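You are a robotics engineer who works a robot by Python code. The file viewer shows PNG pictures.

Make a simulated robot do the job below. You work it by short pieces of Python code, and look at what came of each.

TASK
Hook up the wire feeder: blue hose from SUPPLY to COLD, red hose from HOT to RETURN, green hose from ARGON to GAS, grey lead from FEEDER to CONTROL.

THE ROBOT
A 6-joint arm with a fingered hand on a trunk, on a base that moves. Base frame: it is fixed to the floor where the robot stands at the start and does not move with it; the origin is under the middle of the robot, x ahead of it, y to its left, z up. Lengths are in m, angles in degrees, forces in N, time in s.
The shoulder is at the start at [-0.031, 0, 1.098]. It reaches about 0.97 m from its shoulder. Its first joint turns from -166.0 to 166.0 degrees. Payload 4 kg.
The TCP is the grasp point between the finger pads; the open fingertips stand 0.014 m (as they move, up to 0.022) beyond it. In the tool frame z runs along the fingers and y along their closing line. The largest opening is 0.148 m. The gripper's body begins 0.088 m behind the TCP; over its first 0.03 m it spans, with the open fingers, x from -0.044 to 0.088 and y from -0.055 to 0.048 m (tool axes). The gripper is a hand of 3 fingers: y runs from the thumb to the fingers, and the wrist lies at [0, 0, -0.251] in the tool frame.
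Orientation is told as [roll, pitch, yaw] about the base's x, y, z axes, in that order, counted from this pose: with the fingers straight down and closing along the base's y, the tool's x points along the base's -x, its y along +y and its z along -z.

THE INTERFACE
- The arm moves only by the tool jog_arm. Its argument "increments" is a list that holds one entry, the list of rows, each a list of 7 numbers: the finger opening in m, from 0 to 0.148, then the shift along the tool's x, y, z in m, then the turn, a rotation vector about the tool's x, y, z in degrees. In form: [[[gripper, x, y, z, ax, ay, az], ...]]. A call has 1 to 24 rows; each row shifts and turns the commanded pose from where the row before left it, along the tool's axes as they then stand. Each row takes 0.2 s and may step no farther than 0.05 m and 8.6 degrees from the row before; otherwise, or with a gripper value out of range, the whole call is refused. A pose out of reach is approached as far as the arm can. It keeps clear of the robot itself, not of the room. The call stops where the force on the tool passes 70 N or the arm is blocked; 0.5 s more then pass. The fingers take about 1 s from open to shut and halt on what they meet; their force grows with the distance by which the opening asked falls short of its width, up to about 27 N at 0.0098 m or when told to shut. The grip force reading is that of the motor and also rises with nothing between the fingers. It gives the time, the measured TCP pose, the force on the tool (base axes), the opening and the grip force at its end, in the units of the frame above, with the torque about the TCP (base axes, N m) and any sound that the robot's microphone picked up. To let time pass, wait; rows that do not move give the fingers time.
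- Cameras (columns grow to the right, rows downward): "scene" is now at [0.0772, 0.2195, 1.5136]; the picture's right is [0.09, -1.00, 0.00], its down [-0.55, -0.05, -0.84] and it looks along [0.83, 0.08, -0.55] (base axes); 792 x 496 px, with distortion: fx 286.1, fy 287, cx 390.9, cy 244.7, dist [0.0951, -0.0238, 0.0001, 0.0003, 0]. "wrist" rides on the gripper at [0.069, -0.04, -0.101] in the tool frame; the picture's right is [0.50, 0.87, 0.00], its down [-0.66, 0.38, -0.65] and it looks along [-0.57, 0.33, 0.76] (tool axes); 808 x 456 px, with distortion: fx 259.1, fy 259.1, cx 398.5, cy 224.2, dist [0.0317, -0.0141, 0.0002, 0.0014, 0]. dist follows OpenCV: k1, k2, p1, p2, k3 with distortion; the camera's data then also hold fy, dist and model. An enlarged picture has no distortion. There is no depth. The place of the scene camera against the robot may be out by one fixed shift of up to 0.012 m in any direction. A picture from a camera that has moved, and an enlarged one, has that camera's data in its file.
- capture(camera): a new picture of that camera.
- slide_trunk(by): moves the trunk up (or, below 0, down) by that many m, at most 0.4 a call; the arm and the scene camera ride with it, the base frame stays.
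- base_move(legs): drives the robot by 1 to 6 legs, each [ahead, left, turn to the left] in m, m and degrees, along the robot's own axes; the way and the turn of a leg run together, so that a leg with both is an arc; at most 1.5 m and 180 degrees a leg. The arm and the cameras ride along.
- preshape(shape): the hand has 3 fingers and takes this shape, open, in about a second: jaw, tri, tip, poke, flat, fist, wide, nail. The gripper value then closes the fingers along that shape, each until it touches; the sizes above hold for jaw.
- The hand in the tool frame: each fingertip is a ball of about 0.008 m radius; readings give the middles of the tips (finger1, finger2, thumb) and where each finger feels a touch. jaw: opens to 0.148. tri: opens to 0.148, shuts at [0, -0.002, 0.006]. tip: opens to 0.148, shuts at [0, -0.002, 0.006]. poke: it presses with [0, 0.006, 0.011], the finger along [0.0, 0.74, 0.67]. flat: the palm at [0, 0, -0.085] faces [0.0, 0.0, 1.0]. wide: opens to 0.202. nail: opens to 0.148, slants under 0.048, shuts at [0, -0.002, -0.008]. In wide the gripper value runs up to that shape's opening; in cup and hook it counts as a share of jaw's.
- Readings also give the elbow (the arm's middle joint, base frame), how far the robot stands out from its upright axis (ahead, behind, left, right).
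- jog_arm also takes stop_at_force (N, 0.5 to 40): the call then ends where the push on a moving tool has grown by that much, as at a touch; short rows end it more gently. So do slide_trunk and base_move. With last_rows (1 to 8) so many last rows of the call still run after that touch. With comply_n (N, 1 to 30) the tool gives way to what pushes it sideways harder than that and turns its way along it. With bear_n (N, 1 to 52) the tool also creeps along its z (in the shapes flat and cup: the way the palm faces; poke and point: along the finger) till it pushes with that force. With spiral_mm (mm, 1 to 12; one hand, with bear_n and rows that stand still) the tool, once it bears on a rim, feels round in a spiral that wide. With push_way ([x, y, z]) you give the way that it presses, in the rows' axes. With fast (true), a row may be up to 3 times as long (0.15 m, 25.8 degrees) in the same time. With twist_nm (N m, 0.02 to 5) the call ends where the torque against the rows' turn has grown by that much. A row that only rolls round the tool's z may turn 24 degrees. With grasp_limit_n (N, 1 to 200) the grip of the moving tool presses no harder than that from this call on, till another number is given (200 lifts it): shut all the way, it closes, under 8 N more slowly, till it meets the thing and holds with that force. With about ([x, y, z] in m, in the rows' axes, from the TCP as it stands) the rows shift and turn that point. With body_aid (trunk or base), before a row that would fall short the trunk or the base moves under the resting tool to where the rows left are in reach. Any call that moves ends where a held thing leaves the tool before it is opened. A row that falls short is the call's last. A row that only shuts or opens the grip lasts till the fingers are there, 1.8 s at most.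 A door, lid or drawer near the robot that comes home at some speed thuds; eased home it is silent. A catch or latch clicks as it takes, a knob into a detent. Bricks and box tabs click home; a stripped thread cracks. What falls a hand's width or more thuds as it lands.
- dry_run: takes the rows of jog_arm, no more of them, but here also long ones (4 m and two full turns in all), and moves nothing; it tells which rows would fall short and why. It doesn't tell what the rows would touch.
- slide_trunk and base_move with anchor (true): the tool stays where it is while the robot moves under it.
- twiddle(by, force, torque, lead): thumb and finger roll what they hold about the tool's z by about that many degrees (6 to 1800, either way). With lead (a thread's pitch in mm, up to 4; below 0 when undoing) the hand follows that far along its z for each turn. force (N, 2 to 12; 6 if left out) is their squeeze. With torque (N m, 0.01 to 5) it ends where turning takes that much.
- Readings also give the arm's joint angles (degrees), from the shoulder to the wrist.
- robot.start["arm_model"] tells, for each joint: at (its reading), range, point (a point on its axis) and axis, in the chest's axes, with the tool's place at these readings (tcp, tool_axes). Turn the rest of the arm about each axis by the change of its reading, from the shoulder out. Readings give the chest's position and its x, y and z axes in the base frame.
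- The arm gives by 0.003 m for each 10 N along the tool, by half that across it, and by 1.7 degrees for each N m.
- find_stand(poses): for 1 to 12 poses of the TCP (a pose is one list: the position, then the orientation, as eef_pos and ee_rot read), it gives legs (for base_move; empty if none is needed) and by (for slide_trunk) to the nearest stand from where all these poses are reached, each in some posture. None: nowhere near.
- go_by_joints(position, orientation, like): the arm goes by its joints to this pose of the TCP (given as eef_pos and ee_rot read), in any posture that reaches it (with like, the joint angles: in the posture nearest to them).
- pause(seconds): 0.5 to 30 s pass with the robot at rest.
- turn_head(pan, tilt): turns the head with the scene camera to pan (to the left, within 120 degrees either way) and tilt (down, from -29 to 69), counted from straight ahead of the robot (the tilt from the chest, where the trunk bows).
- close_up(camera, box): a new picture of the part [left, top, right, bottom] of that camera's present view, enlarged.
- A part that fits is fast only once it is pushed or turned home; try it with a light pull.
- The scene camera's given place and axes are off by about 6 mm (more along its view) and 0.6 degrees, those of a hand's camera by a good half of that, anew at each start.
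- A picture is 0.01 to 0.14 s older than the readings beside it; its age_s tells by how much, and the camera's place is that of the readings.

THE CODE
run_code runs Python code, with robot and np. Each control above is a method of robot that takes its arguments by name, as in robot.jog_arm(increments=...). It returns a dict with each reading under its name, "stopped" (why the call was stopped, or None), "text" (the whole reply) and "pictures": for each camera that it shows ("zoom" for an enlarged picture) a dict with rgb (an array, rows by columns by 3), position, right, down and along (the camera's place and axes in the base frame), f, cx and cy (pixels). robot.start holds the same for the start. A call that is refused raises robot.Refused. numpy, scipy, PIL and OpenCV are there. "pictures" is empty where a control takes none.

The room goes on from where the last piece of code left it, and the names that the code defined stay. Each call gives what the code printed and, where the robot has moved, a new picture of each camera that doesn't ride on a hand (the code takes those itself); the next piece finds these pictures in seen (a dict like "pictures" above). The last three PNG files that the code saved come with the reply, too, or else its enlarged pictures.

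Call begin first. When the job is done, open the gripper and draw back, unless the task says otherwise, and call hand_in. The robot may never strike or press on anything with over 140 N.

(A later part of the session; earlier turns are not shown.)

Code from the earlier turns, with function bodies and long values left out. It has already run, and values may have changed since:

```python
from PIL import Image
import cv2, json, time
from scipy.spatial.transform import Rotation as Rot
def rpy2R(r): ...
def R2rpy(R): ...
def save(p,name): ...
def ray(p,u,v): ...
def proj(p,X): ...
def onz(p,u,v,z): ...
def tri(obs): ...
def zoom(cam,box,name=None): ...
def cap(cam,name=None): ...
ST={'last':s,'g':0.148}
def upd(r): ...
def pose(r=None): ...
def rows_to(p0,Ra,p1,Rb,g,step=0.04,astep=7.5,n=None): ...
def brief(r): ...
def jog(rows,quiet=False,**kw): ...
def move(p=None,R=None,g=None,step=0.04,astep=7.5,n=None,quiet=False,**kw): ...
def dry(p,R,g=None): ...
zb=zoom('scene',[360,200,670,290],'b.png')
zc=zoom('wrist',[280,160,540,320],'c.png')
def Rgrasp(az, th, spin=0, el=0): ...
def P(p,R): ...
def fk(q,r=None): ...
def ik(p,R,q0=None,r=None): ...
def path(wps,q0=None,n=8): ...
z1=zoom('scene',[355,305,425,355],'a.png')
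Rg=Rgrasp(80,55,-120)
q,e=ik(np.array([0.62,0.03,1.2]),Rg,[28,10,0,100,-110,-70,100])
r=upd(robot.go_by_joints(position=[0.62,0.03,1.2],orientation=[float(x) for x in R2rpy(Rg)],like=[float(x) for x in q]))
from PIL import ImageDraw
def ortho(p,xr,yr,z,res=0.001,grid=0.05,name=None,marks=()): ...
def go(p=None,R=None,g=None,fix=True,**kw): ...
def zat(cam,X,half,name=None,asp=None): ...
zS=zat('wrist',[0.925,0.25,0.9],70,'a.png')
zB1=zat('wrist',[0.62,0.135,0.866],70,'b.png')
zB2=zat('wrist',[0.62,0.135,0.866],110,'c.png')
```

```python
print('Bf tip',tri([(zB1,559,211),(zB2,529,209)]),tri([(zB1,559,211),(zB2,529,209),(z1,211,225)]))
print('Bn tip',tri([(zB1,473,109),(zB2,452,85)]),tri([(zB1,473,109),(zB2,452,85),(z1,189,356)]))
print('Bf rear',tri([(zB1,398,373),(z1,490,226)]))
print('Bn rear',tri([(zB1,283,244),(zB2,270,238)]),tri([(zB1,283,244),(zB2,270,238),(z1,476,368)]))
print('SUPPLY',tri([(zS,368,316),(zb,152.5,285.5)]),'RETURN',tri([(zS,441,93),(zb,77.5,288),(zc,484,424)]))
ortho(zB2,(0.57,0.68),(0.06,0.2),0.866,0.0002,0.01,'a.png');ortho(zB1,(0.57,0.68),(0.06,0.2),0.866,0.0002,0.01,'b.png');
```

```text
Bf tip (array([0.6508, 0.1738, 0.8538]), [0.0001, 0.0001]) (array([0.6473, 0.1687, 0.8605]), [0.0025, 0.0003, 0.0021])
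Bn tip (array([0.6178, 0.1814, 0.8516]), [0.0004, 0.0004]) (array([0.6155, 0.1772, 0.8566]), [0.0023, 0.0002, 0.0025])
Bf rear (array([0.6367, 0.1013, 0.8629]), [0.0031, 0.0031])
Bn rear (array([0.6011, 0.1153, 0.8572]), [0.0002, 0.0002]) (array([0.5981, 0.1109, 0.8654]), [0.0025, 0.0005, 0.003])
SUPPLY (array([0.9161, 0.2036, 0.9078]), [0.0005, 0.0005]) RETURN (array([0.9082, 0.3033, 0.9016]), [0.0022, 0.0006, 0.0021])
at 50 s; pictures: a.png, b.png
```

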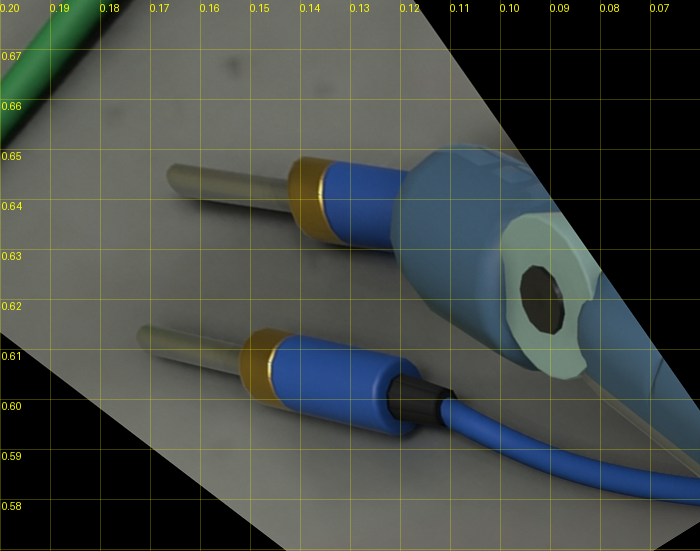

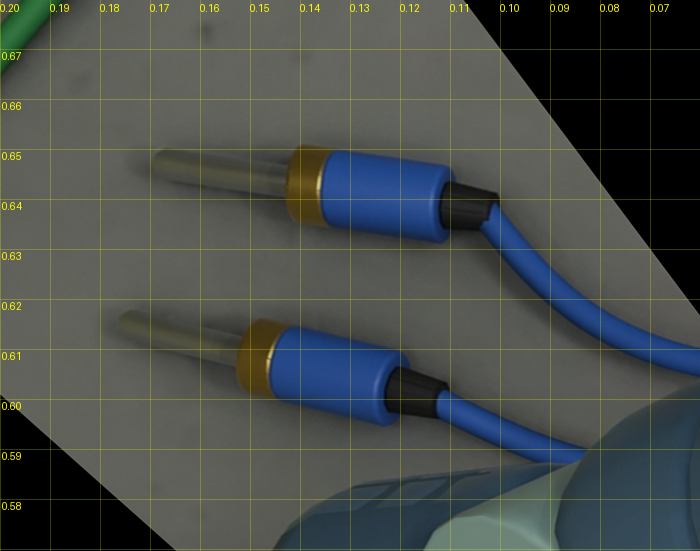

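```python
def tips(r=None):
    r=r or ST['last'];p,R=pose(r);return np.array([p+R@np.array(t) for t in r['fingertips']])
go([0.548,0.16,0.90],Rg,0.04,fix=False)
print(tips())
r=move([0.548,0.16,0.855],Rg,0.04,step=0.003,stop_at_force=2.5)
print(r['text']);print(tips())
pw=cap('wrist','w.png')
zt=zat('scene',pose()[0],50,'a.png')
```

```text
t 50.9 pos [0.5476, 0.1608, 0.9002] rot [35.8, 45.1, -54.7] F [-0.5, -0.5, -0.1] T [0.03, 0.02, 0.0] gap 0.0404 gf 0.1 J [10.3, 27.1, 0.0, 135.0, -89.4, -56.0, 71.1]  
[[0.5513 0.182  0.9201]
 [0.5703 0.1541 0.8852]
 [0.5234 0.1615 0.8849]]
t 53.6 pos [0.5485, 0.1595, 0.8747] rot [35.6, 45.3, -54.8] F [-1.1, 0.3, 0.8] T [0.01, 0.0, -0.03] gap 0.0405 gf 0.0 J [10.6, 31.8, 0.0, 133.8, -87.4, -56.2, 67.0] STOP: stopped in row 11: the force on the tool changed by as much as was asked; the commanded pose now lies on the row's line, as far along as the tool got
clock: 53.6
eef_pos: [0.5485, 0.1595, 0.8747]
ee_rot: [35.6, 45.3, -54.8]
ft_force: [-1.1, 0.3, 0.8]
wrist_torque: [0.01, 0.0, -0.03]
finger_gap: 0.0405
gripper_force: 0.0
shape: tri
fingertips: [[0.0248, 0.0143, 0.0063], [-0.0238, 0.0134, 0.0065], [-0.0006, -0.028, 0.0058]]
touch: [-, -, [-0.0049, -0.0292, 0.0155]]
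joint angles: [10.6, 31.8, 0.0, 133.8, -87.4, -56.2, 67.0]
elbow: [0.4406, -0.0264, 1.3601]
joints allow a turn about the tool's z of: [100.0, -240.0]
trunk travel left (down, up): [-0.25, 0.067]
robot x, y, heading: [0.197, -0.0155, 7.1]
stands out: [0.415, 0.293, 0.353, 0.26]
chest position: [0.1391, -0.0229, 1.1018]
chest axes: [[0.981, 0.1182, -0.1541], [-0.1197, 0.9928, 0.0], [0.153, 0.0184, 0.9881]]
head pan, tilt: [-15.0, 42.1]
stopped in row 11: the force on the tool changed by as much as was asked; the commanded pose now lies on the row's line, as far along as the tool got
[[0.5523 0.1807 0.8946]
 [0.5712 0.1528 0.8596]
 [0.5243 0.1602 0.8595]]
at 54 s; pictures: scene, w.png, a.png
```

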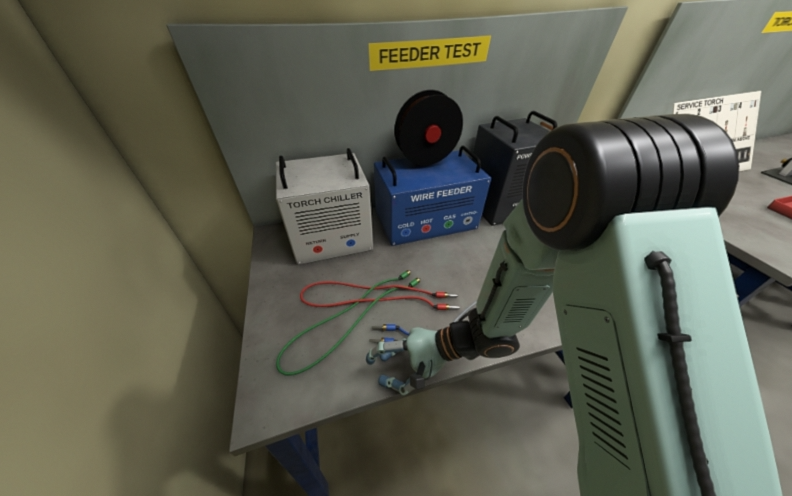

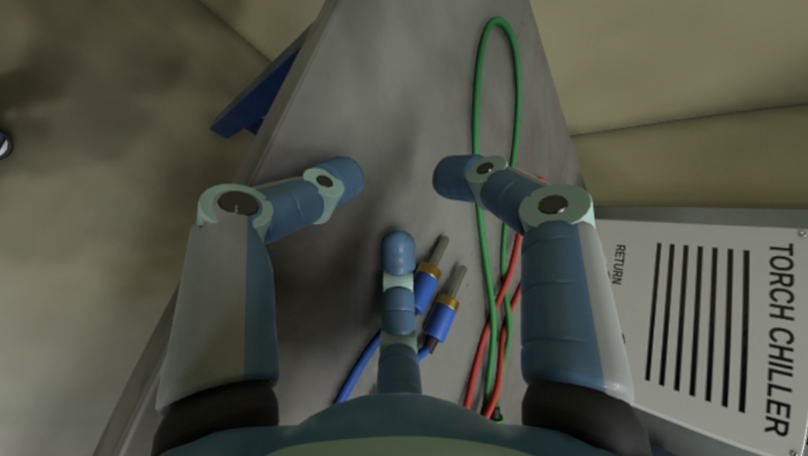

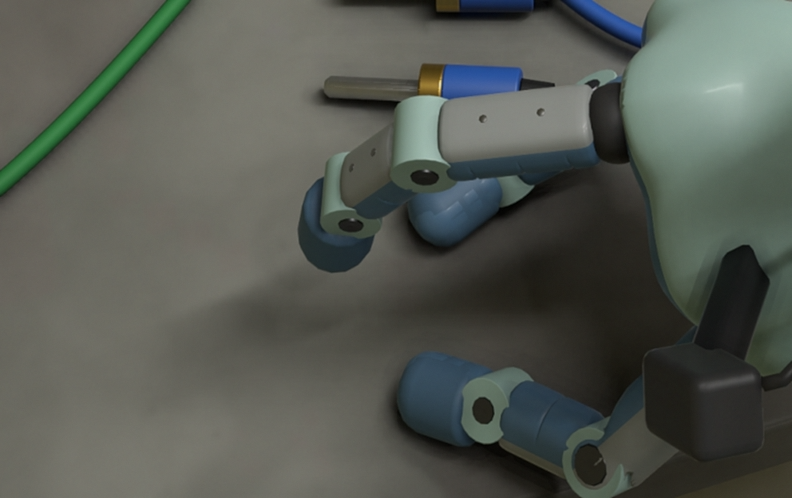

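```python
ZT=0.851;ZP=0.859
def tcp_for_pinch(X,R,gap,spin=-120):
    # TCP such that the middle between the two low tips is at X
    r=gap/2+0.008
    G=R@Rot.from_euler('z',-spin,degrees=True).as_matrix()
    return np.array(X)-G@np.array([0,r/2,0.006])
go([0.548,0.16,0.92],Rg,0.03,fix=False)
Rg=Rgrasp(82,57,-120)
X=np.array([0.643,0.121,0.86])
go(tcp_for_pinch(X,Rg,0.03)+[0,0,0.04],Rg,0.03)
print(tips())
pw=cap('wrist','w.png')
zB3=zat('wrist',[0.63,0.135,ZP],130)
ortho(zB3,(0.58,0.68),(0.07,0.2),ZP,0.0002,0.01,'a.png');ortho(zB2,(0.58,0.68),(0.07,0.2),ZP,0.0002,0.01,'b.png');
```

```text
t 54.5 pos [0.5484, 0.1585, 0.9203] rot [35.2, 44.7, -55.2] F [0.9, 0.8, 0.4] T [-0.01, -0.01, 0.0] gap 0.03 gf 0.0 J [10.6, 23.4, 0.0, 135.5, -92.1, -55.6, 75.1]  
t 56.1 pos [0.6422, 0.1224, 0.9145] rot [37.9, 46.0, -51.5] F [0.1, 1.0, 0.6] T [-0.01, -0.02, 0.0] gap 0.03 gf 0.1 J [15.3, 32.7, 0.0, 115.5, -102.9, -61.6, 86.0]  
[[0.6455 0.1397 0.9294]
 [0.6625 0.118  0.9021]
 [0.622  0.1249 0.9011]]
at 56 s; pictures: scene, w.png, a.png, b.png
```

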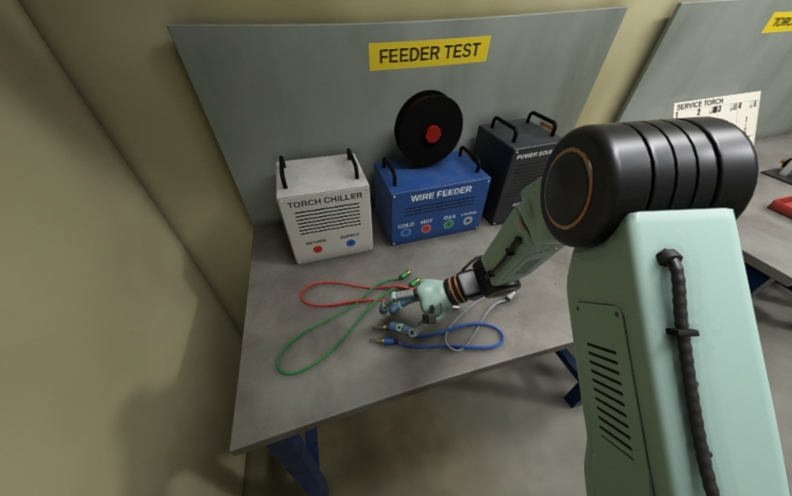

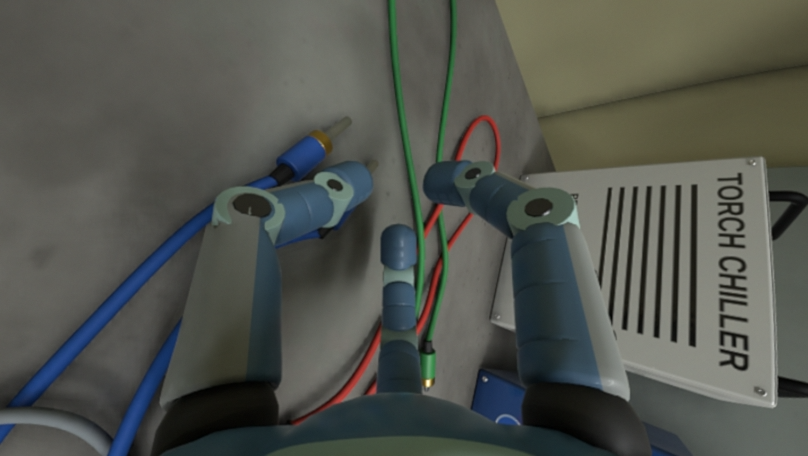

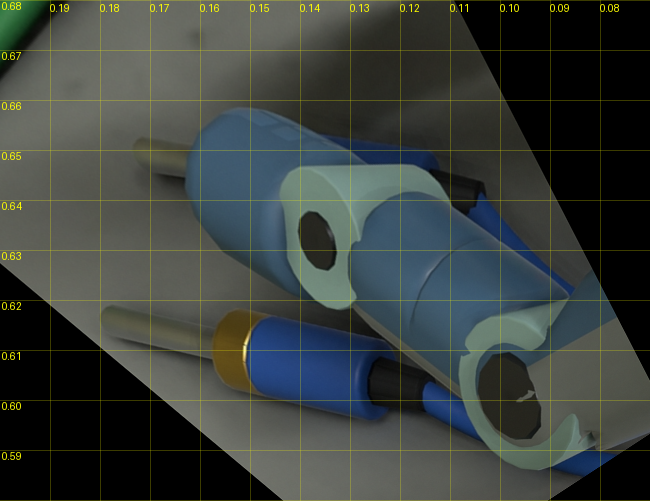

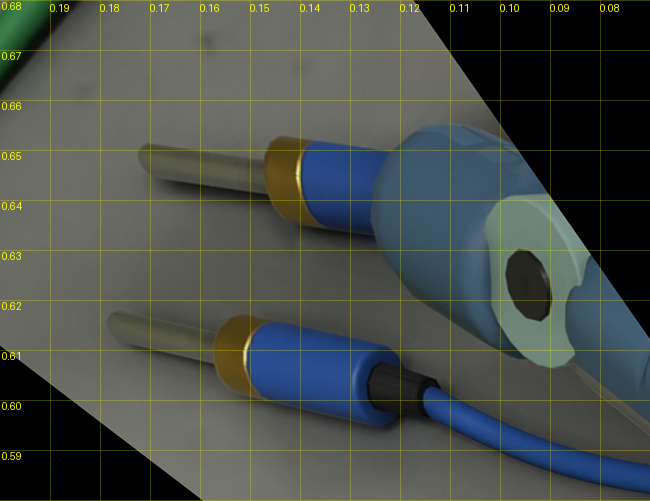

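```python
X=np.array([0.6425,0.124,0.8595])
T=tcp_for_pinch(X,Rg,0.03)
go(T+[0,0,0.018],Rg,0.03)
r=move(T+[0,0,-0.002],Rg,0.03,step=0.002,stop_at_force=2.5);print(r.get('touch'));print(tips())
pw=cap('wrist','w.png')
zt=zat('scene',pose()[0],45,'a.png')
```

```text
t 57.2 pos [0.6419, 0.1254, 0.8913] rot [37.3, 46.5, -51.3] F [0.7, -0.1, 0.0] T [-0.02, -0.01, -0.01] gap 0.03 gf 0.1 J [14.7, 36.0, 0.0, 114.5, -102.0, -61.2, 84.1]  
t 59.8 pos [0.6437, 0.1261, 0.872] rot [37.8, 46.6, -51.3] F [1.0, 0.2, -0.2] T [0.0, -0.01, -0.02] gap 0.03 gf 0.1 J [14.7, 38.9, 0.0, 113.8, -100.2, -61.0, 81.6]  
None
[[0.647  0.1433 0.887 ]
 [0.6639 0.1218 0.8594]
 [0.6234 0.1286 0.8588]]
at 60 s; pictures: scene, w.png, a.png
```

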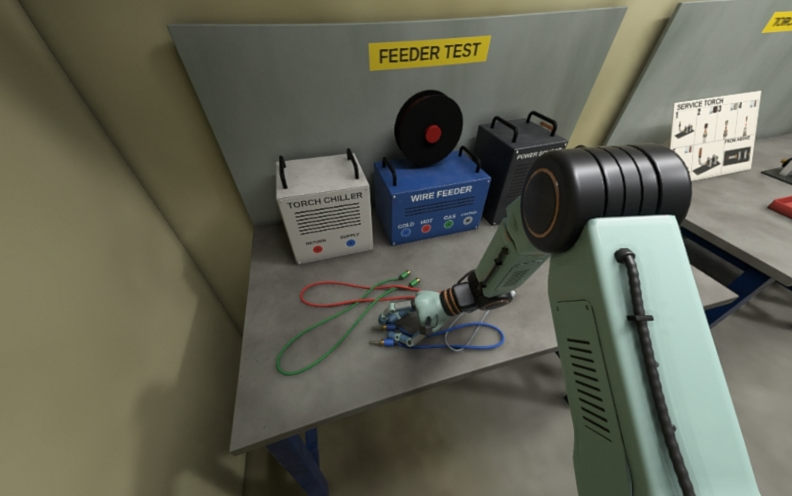

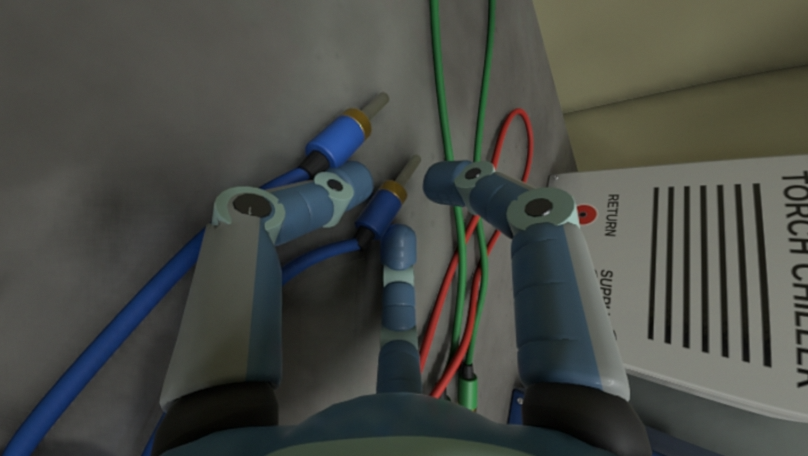

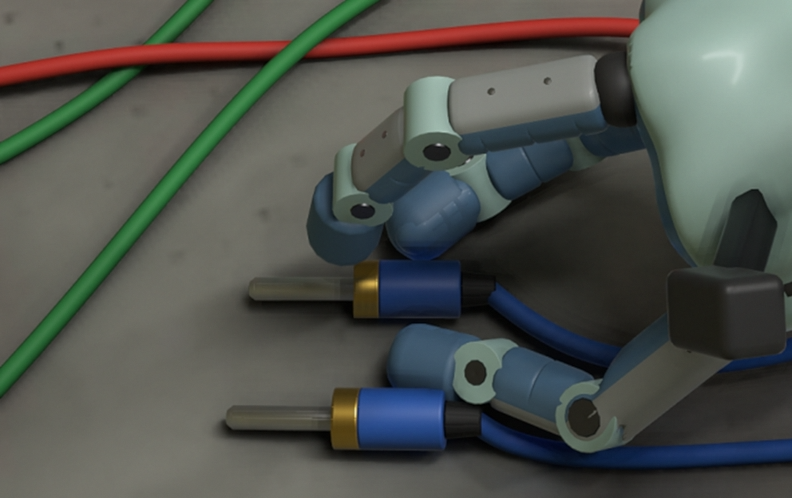

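```python
def rel(d,g=None,n=1,rot=None,**kw):
    p0,Ra=pose();g=ST['g'] if g is None else g
    Rb=Ra if rot is None else Rot.from_rotvec(np.radians(rot)).as_matrix()@Ra
    return jog(rows_to(p0,Ra,p0+np.array(d,float),Rb,g,n=n),**kw)
def hand(r=None):
    r=r or ST['last'];print('tips',r['fingertips'],'touch',[l for l in r['text'].split('\n') if l.startswith(('touch','sound'))])
a=np.array([np.cos(np.radians(82)),np.sin(np.radians(82)),0])
rel(-0.004*a+[0,0,-0.001],0.024,n=2);hand()
rel([0,0,-0.001],0.019,n=2);hand();print(tips())
r=jog([[0.0,0,0,0,0,0,0]]*3);hand();print(tips())
zw=zoom('wrist',[300,130,500,250],'w.png')
zt=zat('scene',pose()[0],45,'a.png')
```

```text
t 60.8 pos [0.6426, 0.1236, 0.8708] rot [37.8, 46.6, -51.4] F [0.0, -0.5, 0.2] T [0.0, -0.03, -0.02] gap 0.0252 gf 6.2 J [15.1, 39.0, 0.0, 113.7, -100.6, -61.1, 81.5]  
tips [[0.0102, 0.0055, 0.0022], [-0.0122, 0.0077, 0.0034], [0.0001, -0.0161, 0.0032]] touch ['touch: [-, [-0.0121, 0.0018, 0.0041], [-0.0054, -0.0107, 0.0052]]']
t 61.8 pos [0.6411, 0.1228, 0.8707] rot [37.7, 46.6, -51.4] F [-0.2, 0.3, 1.6] T [0.01, 0.01, 0.03] gap 0.0181 gf 2.6 J [15.1, 39.1, 0.0, 113.7, -100.6, -61.1, 81.4]  
tips [[0.0063, 0.0036, 0.0017], [-0.0096, 0.0092, 0.0031], [0.0005, -0.0149, 0.0038]] touch ['touch: [-, [-0.0099, 0.0027, 0.006], [-0.0038, -0.0098, 0.005]]']
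[[0.6418 0.1281 0.8759]
 [0.6538 0.1216 0.8659]
 [0.628  0.124  0.8627]]
t 63.1 pos [0.6431, 0.1211, 0.8715] rot [37.9, 46.6, -51.3] F [0.6, -0.7, 5.0] T [0.04, -0.04, -0.01] gap 0.0081 gf 2.1 J [15.2, 39.0, 0.0, 113.7, -100.6, -61.2, 81.3]  
tips [[0.0134, 0.008, 0.0054], [-0.0029, 0.0088, 0.0053], [-0.0002, -0.0143, 0.0054]] touch ['touch: [-, [-0.0032, 0.0035, 0.0123], [-0.0036, -0.0093, 0.0096]]']
[[0.6452 0.1339 0.8817]
 [0.6529 0.1252 0.8702]
 [0.631  0.1234 0.8624]]
at 64 s; pictures: scene, w.png, a.png
```

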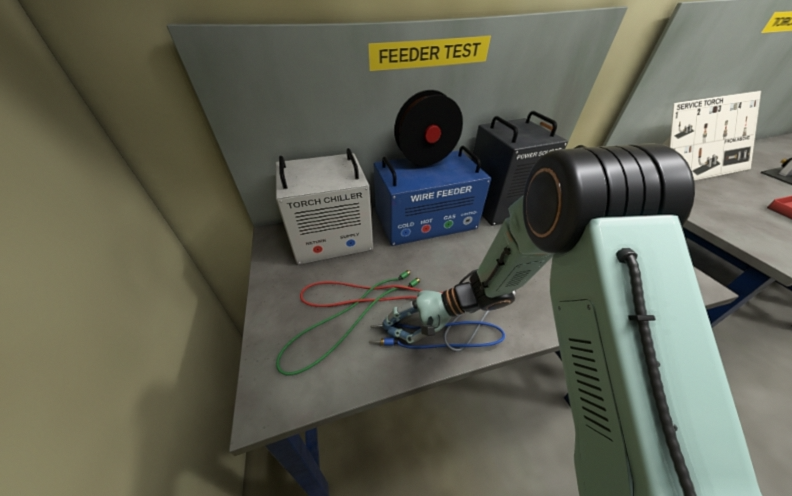

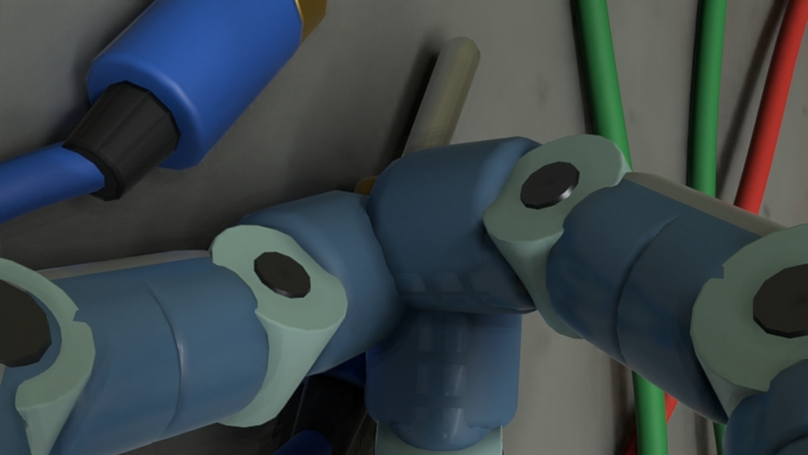

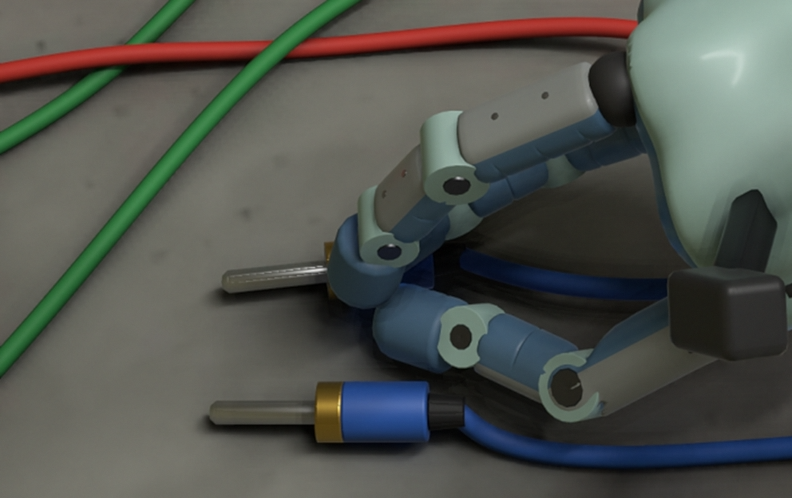

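```python
r=rel([0,0,0.003],0.03,n=2);hand()
r=rel([0,0,0.012],0.03,n=2);hand()
zw=zoom('wrist',[280,110,500,260],'w.png')
ortho(zw,(0.59,0.68),(0.08,0.2),ZP,0.0002,0.01,'a.png',marks=tips());print(tips())
```

```text
t 65.3 pos [0.6431, 0.1211, 0.8751] rot [38.1, 46.7, -51.1] F [1.0, 1.4, 6.2] T [0.03, -0.14, 0.0] gap 0.0288 gf 0.0 J [15.2, 38.6, 0.0, 113.9, -100.8, -61.3, 81.5]  
tips [[0.0203, 0.0096, 0.0066], [-0.0107, 0.0159, 0.0026], [-0.0004, -0.0219, 0.0057]] touch ['touch: [-, [-0.0111, 0.0116, 0.0116], -]']
t 66.7 pos [0.6446, 0.1213, 0.8853] rot [37.7, 46.6, -51.5] F [-0.8, 0.2, -0.4] T [-0.01, 0.04, -0.01] gap 0.03 gf 0.1 J [15.2, 37.1, 0.0, 114.1, -101.5, -61.5, 83.2]  
tips [[0.0202, 0.0118, 0.0058], [-0.0201, 0.0114, 0.0054], [-0.0008, -0.0226, 0.0056]] touch []
[[0.6472 0.1387 0.9018]
 [0.6641 0.1166 0.8726]
 [0.6254 0.1222 0.8722]]
at 67 s; pictures: scene, w.png, a.png
```

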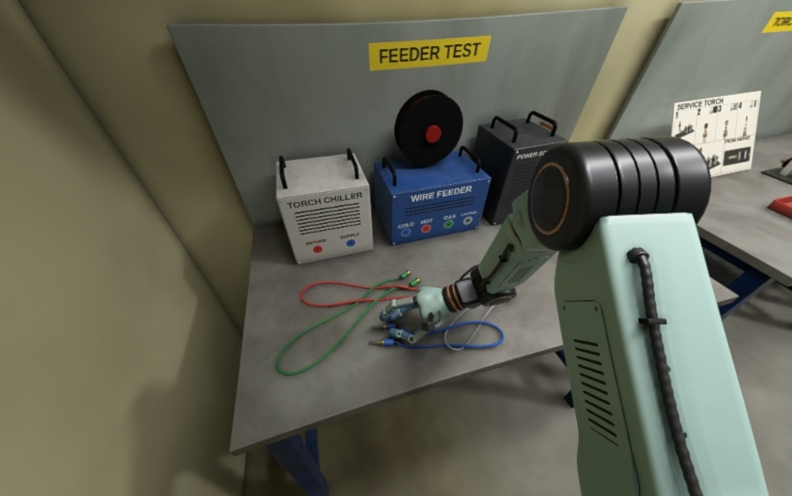

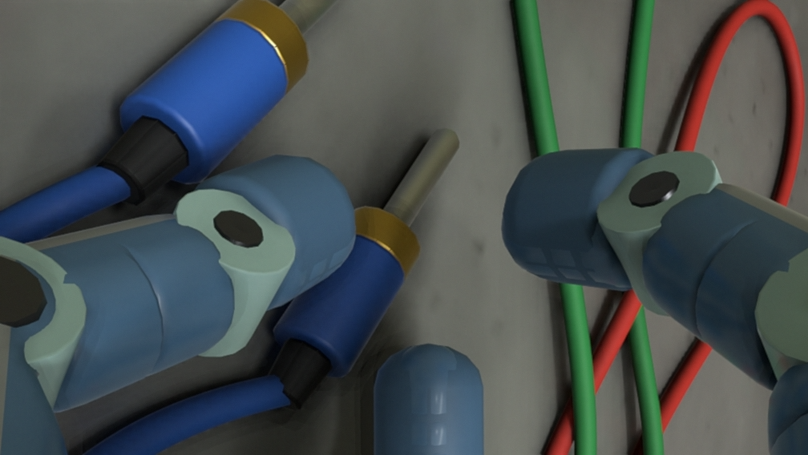

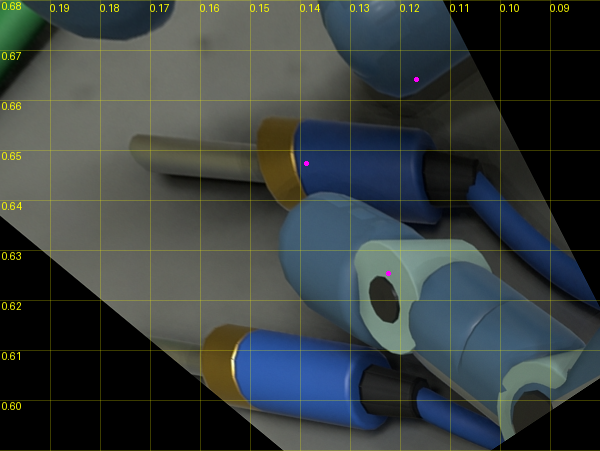

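```python
Rg=Rgrasp(84,55,-120)
X=np.array([0.6445,0.125,0.8585])
T=tcp_for_pinch(X,Rg,0.022)
go(T+[0,0,0.017],Rg,0.022);hand();print(tips())
r=move(T+[0,0,-0.005],Rg,0.022,step=0.002,stop_at_force=4);hand();print(tips())
zw=zoom('wrist',[280,110,500,260],'w.png')
zt=zat('scene',pose()[0],45,'a.png')
```

```text
t 68.1 pos [0.644, 0.1279, 0.8866] rot [35.4, 45.2, -50.7] F [0.4, -0.3, -0.8] T [-0.02, 0.03, -0.03] gap 0.0217 gf 0.1 J [13.9, 36.3, 0.0, 113.0, -104.5, -60.0, 85.7]  
tips [[0.0142, 0.0075, 0.0049], [-0.0139, 0.0078, 0.0044], [-0.0006, -0.0165, 0.0051]] touch []
[[0.6447 0.1411 0.8969]
 [0.6575 0.1255 0.8774]
 [0.63   0.1285 0.8765]]
t 71.0 pos [0.6446, 0.1261, 0.8697] rot [35.5, 45.2, -51.3] F [0.3, 0.6, 1.7] T [0.03, 0.05, 0.01] gap 0.0215 gf 0.0 J [13.9, 38.6, 0.0, 112.6, -103.0, -59.5, 83.7] STOP: stopped in row 12: the force on the tool changed by as much as was asked; the commanded pose now lies on the row's line, as far along as the tool got
tips [[0.016, 0.0088, 0.0062], [-0.0159, 0.0094, 0.0066], [0.0, -0.0181, 0.0062]] touch ['touch: [-, -, [-0.005, -0.0195, 0.0149]]']
[[0.646  0.1416 0.8811]
 [0.6606 0.1245 0.8585]
 [0.629  0.1278 0.8587]]
at 71 s; pictures: scene, w.png, a.png
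```

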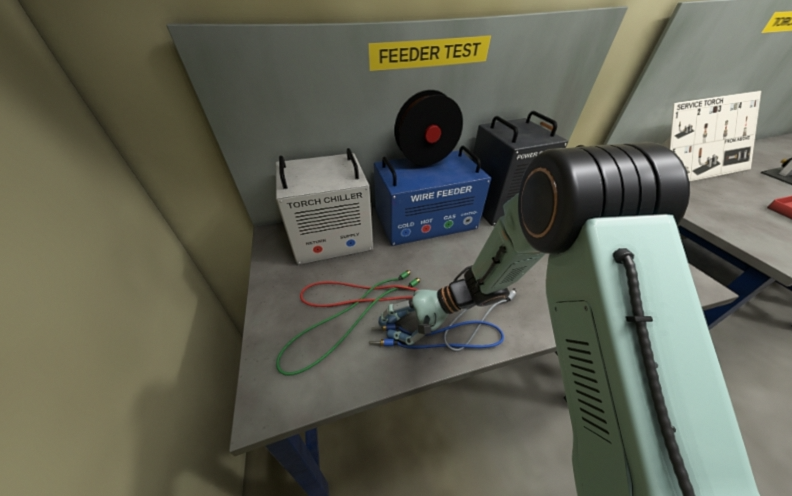

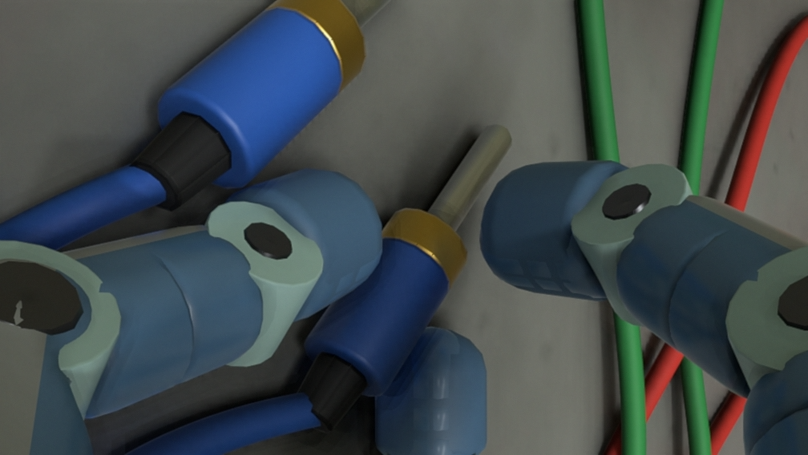

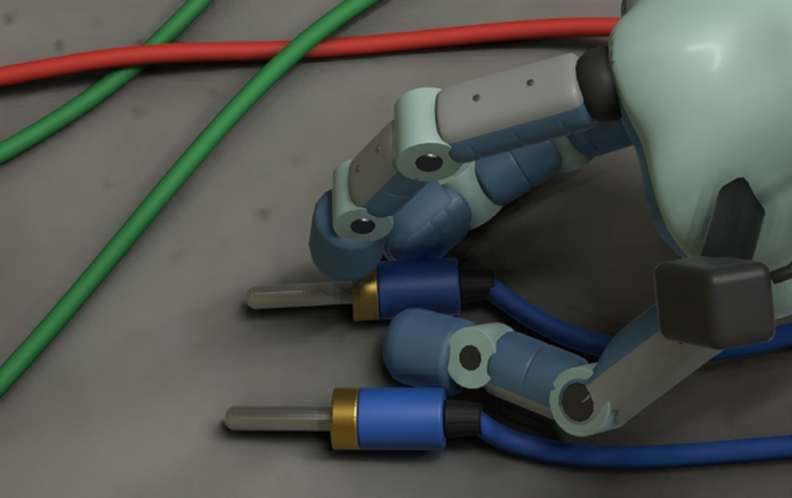

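```python
def tool(v): return [float(x) for x in pose()[1].T@np.array(v,float)]
rel([0,0,-0.001],0.022);hand()
r=jog([[0.0]+tool([0,0,-0.001])+[0,0,0]]+[[0.0,0,0,0,0,0,0]]*3,grasp_limit_n=7);hand();print(tips())
zw=zoom('wrist',[280,110,500,260],'w.png')
zt=zat('scene',pose()[0],45,'a.png')
```

```text
t 71.5 pos [0.6447, 0.1261, 0.8698] rot [35.5, 45.2, -51.2] F [0.9, 0.8, 3.3] T [0.01, 0.03, -0.05] gap 0.0221 gf 0.1 J [13.9, 38.6, 0.0, 112.5, -103.0, -59.5, 83.6]  
tips [[0.016, 0.0088, 0.0062], [-0.0159, 0.0094, 0.0066], [0.0, -0.0181, 0.0062]] touch ['touch: [-, [-0.0223, 0.0084, 0.0106], [-0.0045, -0.0197, 0.0158]]']
t 72.8 pos [0.6443, 0.1269, 0.8686] rot [35.5, 45.2, -51.2] F [0.3, 0.3, 3.0] T [0.01, 0.01, -0.01] gap 0.0132 gf 6.6 J [13.9, 38.8, 0.0, 112.5, -102.9, -59.5, 83.5]  
tips [[0.0071, 0.0044, 0.0062], [-0.0136, 0.0086, 0.0055], [0.0003, -0.0151, 0.0048]] touch ['touch: [[0.004, 0.0034, 0.013], [-0.0114, 0.004, 0.0061], [-0.0024, -0.0097, 0.0059]]']
[[0.6457 0.1367 0.8719]
 [0.6585 0.1255 0.8593]
 [0.6311 0.1281 0.8599]]
at 73 s; pictures: scene, w.png, a.png
```

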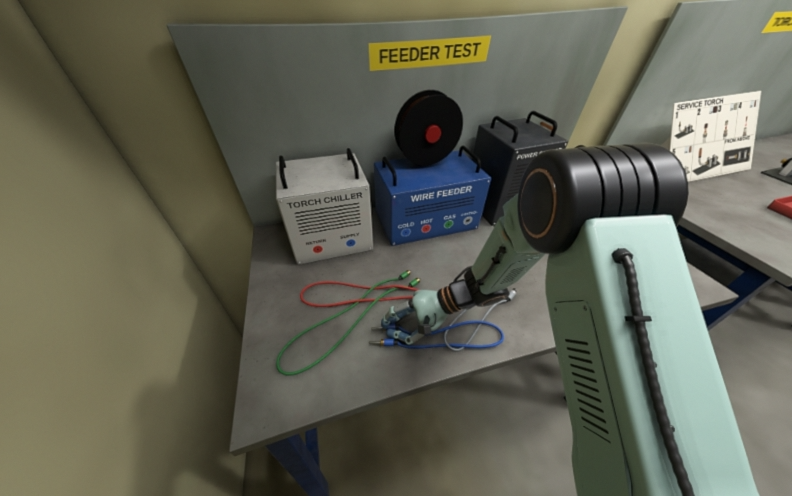

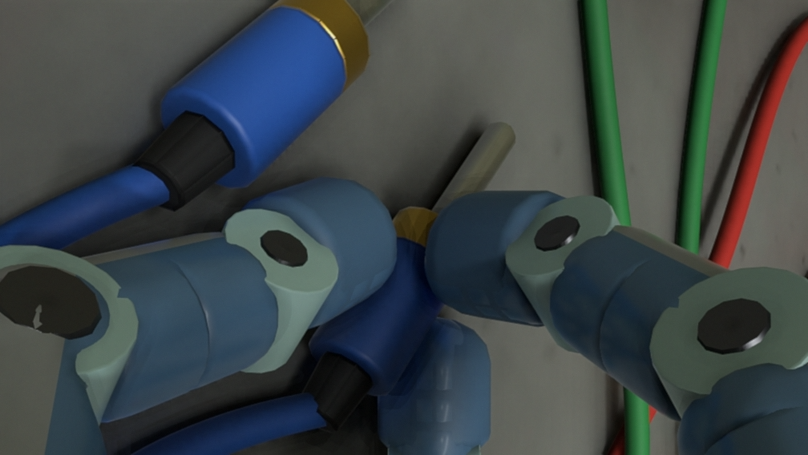

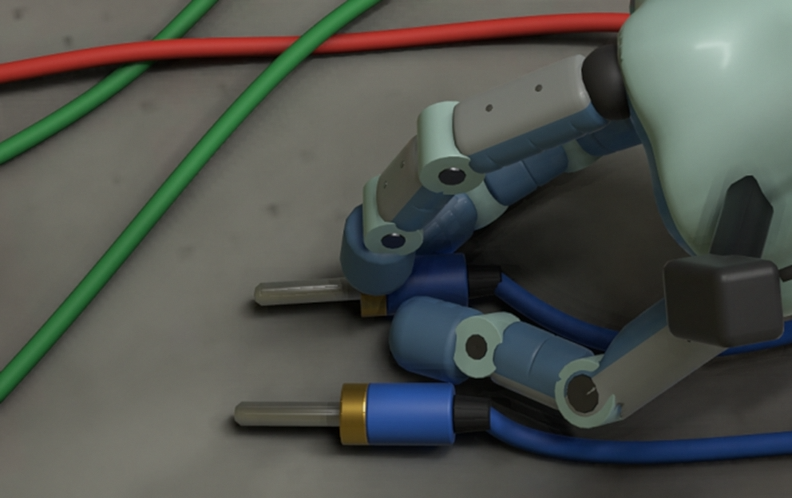

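```python
r=rel([0,0,0.03],0.0,n=6);hand();print(tips())
zw=zoom('wrist',[280,110,500,260],'w.png')
zt=zat('scene',pose()[0],45,'a.png')
```

```text
t 74.1 pos [0.6433, 0.1243, 0.8834] rot [35.4, 45.1, -51.2] F [0.7, 0.0, -0.3] T [0.0, 0.03, -0.02] gap 0.0 gf 0.1 J [14.1, 36.7, 0.0, 113.1, -103.9, -59.9, 85.1] STOP: stopped in row 5: the held thing left the tool; the commanded pose is now the measured one
tips [[0.0041, 0.0032, 0.0059], [-0.0103, 0.0047, 0.0073], [0.0008, -0.0107, 0.0071]] touch []
[[0.6449 0.132  0.8842]
 [0.6527 0.1255 0.8738]
 [0.634  0.1285 0.8755]]
at 74 s; pictures: scene, w.png, a.png
```

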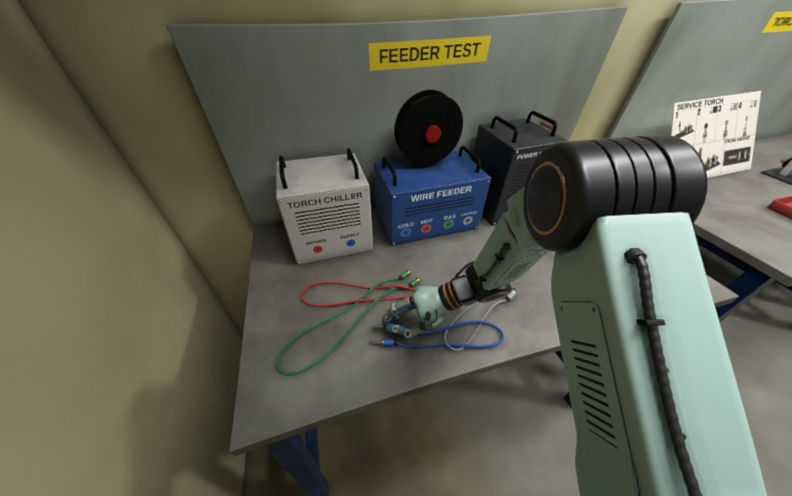

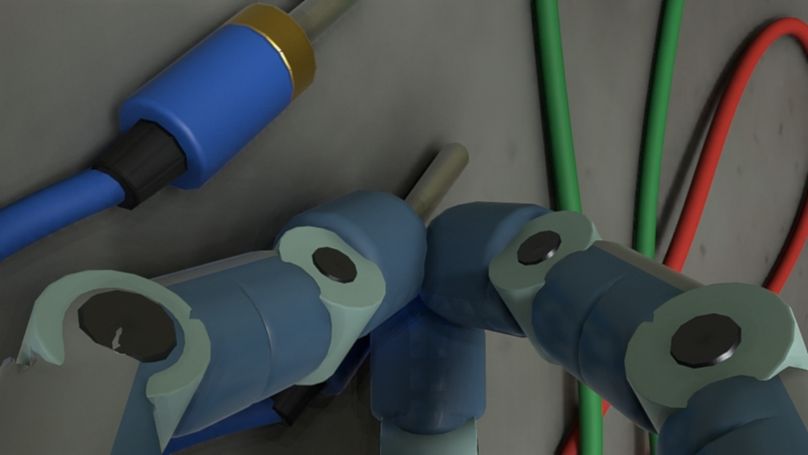

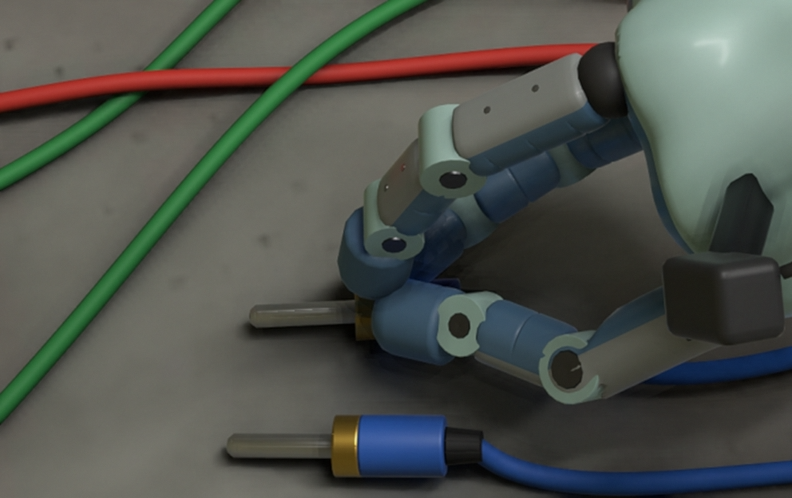

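```python
r=rel([0,0,0.04],0.0,n=3)
upd(robot.preshape(shape='nail'));ST['g']=0.148
r=jog([[0.028,0,0,0,0,0,0]]*2);hand()
Rg=Rgrasp(84,40,-120)
go([0.63,0.09,0.93],Rg,0.028);hand()
zw=zoom('wrist',[230,110,530,280],'w.png')
ortho(zw,(0.59,0.68),(0.08,0.2),ZP,0.0002,0.01,'b.png')
zt=zat('scene',pose()[0],35,'a.png')
```

```text
t 75.2 pos [0.6459, 0.125, 0.9226] rot [35.4, 45.1, -51.2] F [0.3, -0.3, 1.2] T [0.01, 0.0, 0.05] gap 0.0 gf 6.8 J [14.5, 31.6, 0.0, 113.6, -106.7, -61.2, 90.2]  
t 78.9 pos [0.6462, 0.1235, 0.9223] rot [35.4, 45.1, -51.2] F [0.6, 1.1, 0.2] T [-0.01, 0.04, -0.03] gap 0.0288 gf 0.1 J [14.5, 31.7, 0.0, 113.6, -106.7, -61.3, 90.1]  
tips [[0.0197, 0.0109, -0.008], [-0.0189, 0.0115, -0.0082], [0.0, -0.0215, -0.0074]] touch []
t 80.3 pos [0.6312, 0.0907, 0.9296] rot [22.8, 33.6, -58.7] F [0.5, -0.8, -0.5] T [0.0, -0.04, 0.0] gap 0.0286 gf 0.1 J [13.6, 23.7, 0.0, 115.6, -120.9, -51.3, 102.7]  
tips [[0.0189, 0.012, -0.0083], [-0.0189, 0.0115, -0.0082], [0.0, -0.0215, -0.0074]] touch []
at 80 s; pictures: scene, w.png, b.png, a.png
```

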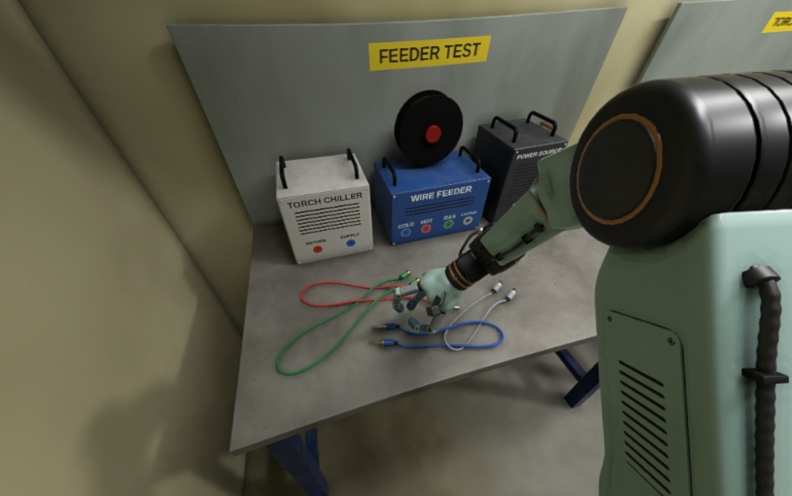

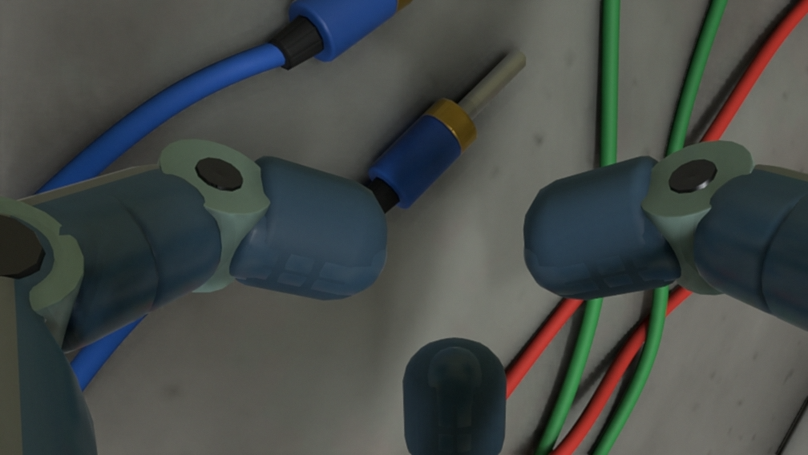

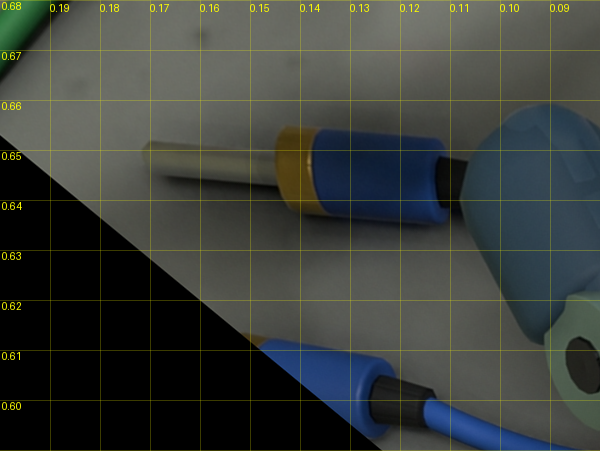

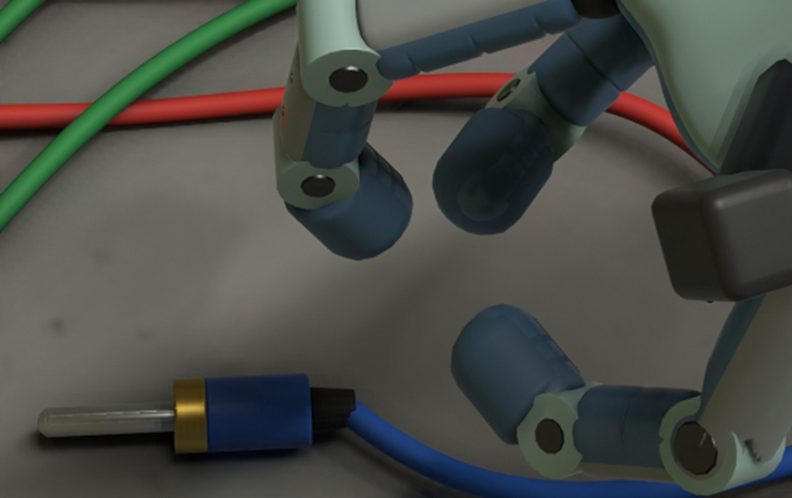

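```python
def touches(r=None):
    r=r or ST['last'];p,R=pose(r);out=[]
    l=[l for l in r['text'].split('\n') if l.startswith('touch')]
    if not l: return out
    v=json.loads(l[0][6:].replace('[-,','[null,').replace(' -,',' null,').replace(' -]',' null]'))
    return [None if t is None else np.round(p+R@np.array(t),4) for t in v]
go([0.66,0.0,0.98],Rgrasp(70,40,-120),0.028,fix=False)
go([0.70,-0.36,0.98],Rgrasp(30,40,-120),0.028,fix=False)
for th in (40,25,10):
    Rt=Rgrasp(30,th,-120)
    path([([0.70,-0.36,0.86],Rt)],n=3)
```

```text
t 81.3 pos [0.6583, 0.0036, 0.9801] rot [22.5, 34.3, -73.4] F [-0.3, -0.2, -0.6] T [0.0, -0.04, -0.02] gap 0.0286 gf 0.1 J [24.3, 19.0, 0.0, 113.4, -122.3, -54.9, 111.9]  
t 83.8 pos [0.7011, -0.3639, 0.9827] rot [23.2, 33.7, -112.8] F [-0.2, 0.4, -0.6] T [0.01, 0.01, -0.01] gap 0.0286 gf 0.0 J [55.4, 36.7, 0.0, 85.0, -122.8, -59.0, 128.3]  
[ 0.7  -0.36  0.86] [  54.   48.   86. -115.  -52.  116.] err 0.000 min|J6| 52 
[ 0.7  -0.36  0.86] [  49.   46.   83. -136.  -46.  137.] err 0.000 min|J6| 46 
[ 0.7  -0.36  0.86] [  44.   46.   76. -160.  -49.  161.] err 0.000 min|J6| 49
at 84 s; pictures: scene
```

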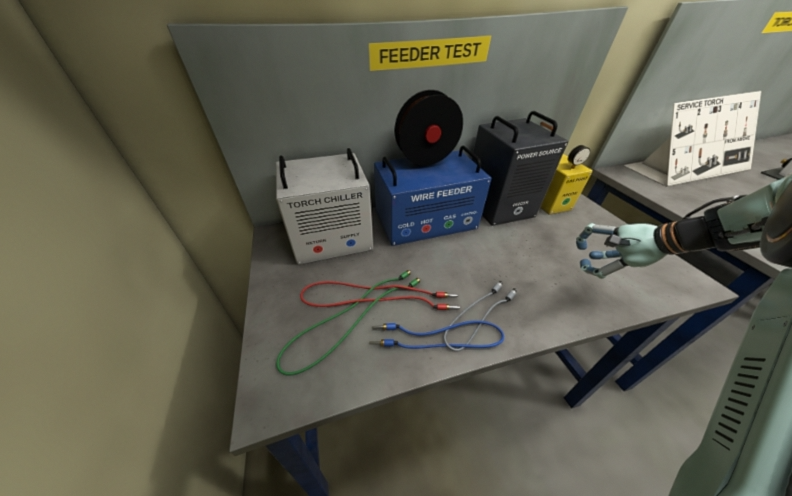

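```python
def probe(th,g):
    Rt=Rgrasp(30,th,-120)
    move([0.70,-0.36,0.885],Rt,g,quiet=True)
    r=move([0.70,-0.36,0.845],Rt,g,step=0.004,stop_at_force=3,quiet=True)
    r=rel([0,0,-0.001],g,quiet=True)
    print(r['shape'],th,'tcp z',r['eef_pos'][2],'F',r['ft_force'],'tipz',tips()[:,2],'touch',touches());hand()
    rel([0,0,0.02],g,quiet=True)
for th in (40,25,12): probe(th,0.024)
upd(robot.preshape(shape='tri'))
for th in (12,30,45,62): probe(th,0.022)
```

```text
nail 40 tcp z 0.8611 F [0.5, -0.2, 3.2] tipz [0.8797 0.8612 0.8603] touch [None, array([ 0.6981, -0.4021,  0.8508]), array([ 0.6617, -0.3404,  0.8509])]
tips [[0.0176, 0.0094, -0.0076], [-0.0165, 0.0097, -0.0081], [-0.0004, -0.0192, -0.0073]] touch ['touch: [-, [-0.04, 0.0182, -0.008], [-0.0046, -0.0441, -0.0084]]']
nail 25 tcp z 0.8556 F [-0.3, -0.1, 3.8] tipz [0.8709 0.859  0.8591] touch [None, array([ 0.6959, -0.3823,  0.8498]), array([ 0.6783, -0.3525,  0.85  ])]
tips [[0.0176, 0.0094, -0.0076], [-0.0165, 0.0097, -0.0081], [-0.0002, -0.0192, -0.0084]] touch ['touch: [-, [-0.0221, 0.0072, -0.0008], [-0.0051, -0.0229, -0.0012]]']
nail 12 tcp z 0.8514 F [0.4, 0.5, 2.0] tipz [0.863  0.8569 0.8564] touch [None, array([ 0.6944, -0.3843,  0.8485]), array([ 0.6775, -0.353 ,  0.8488])]
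tips [[0.0176, 0.0094, -0.0076], [-0.0161, 0.0103, -0.0074], [0.0002, -0.0203, -0.0073]] touch ['touch: [-, [-0.0234, 0.0069, -0.0005], [-0.0049, -0.0234, -0.0008]]']
tri 12 tcp z 0.8669 F [-0.2, -0.3, 2.7] tipz [0.8652 0.8583 0.8591] touch [None, None, array([ 0.6849, -0.3548,  0.8496])]
tips [[0.0161, 0.0091, 0.0057], [-0.0167, 0.0094, 0.0066], [0.0002, -0.0178, 0.0061]] touch ['touch: [-, -, [-0.0047, -0.0187, 0.0148]]']
tri 30 tcp z 0.8698 F [0.5, 0.1, 1.1] tipz [0.8741 0.8593 0.8603] touch [None, None, array([ 0.6889, -0.3492,  0.8494])]
tips [[0.0161, 0.0091, 0.0057], [-0.0167, 0.0094, 0.0066], [0.0001, -0.0178, 0.0058]] touch ['touch: [-, -, [-0.0055, -0.02, 0.015]]']
tri 45 tcp z 0.8723 F [0.2, -0.4, 0.1] tipz [0.8813 0.8607 0.8616] touch []
tips [[0.0161, 0.0091, 0.0057], [-0.0167, 0.0094, 0.0066], [-0.0004, -0.0182, 0.0057]] touch []
tri 62 tcp z 0.8689 F [-1.2, -0.5, 2.0] tipz [0.8825 0.8579 0.8579] touch [None, array([ 0.7034, -0.3938,  0.8485]), array([ 0.7002, -0.3429,  0.8491])]
tips [[0.0161, 0.0091, 0.0057], [-0.0162, 0.0097, 0.0062], [-0.0004, -0.0182, 0.0057]] touch ['touch: [-, [-0.037, 0.0139, -0.0036], [-0.0044, -0.02, 0.016]]']
at 115 s; pictures: scene
```

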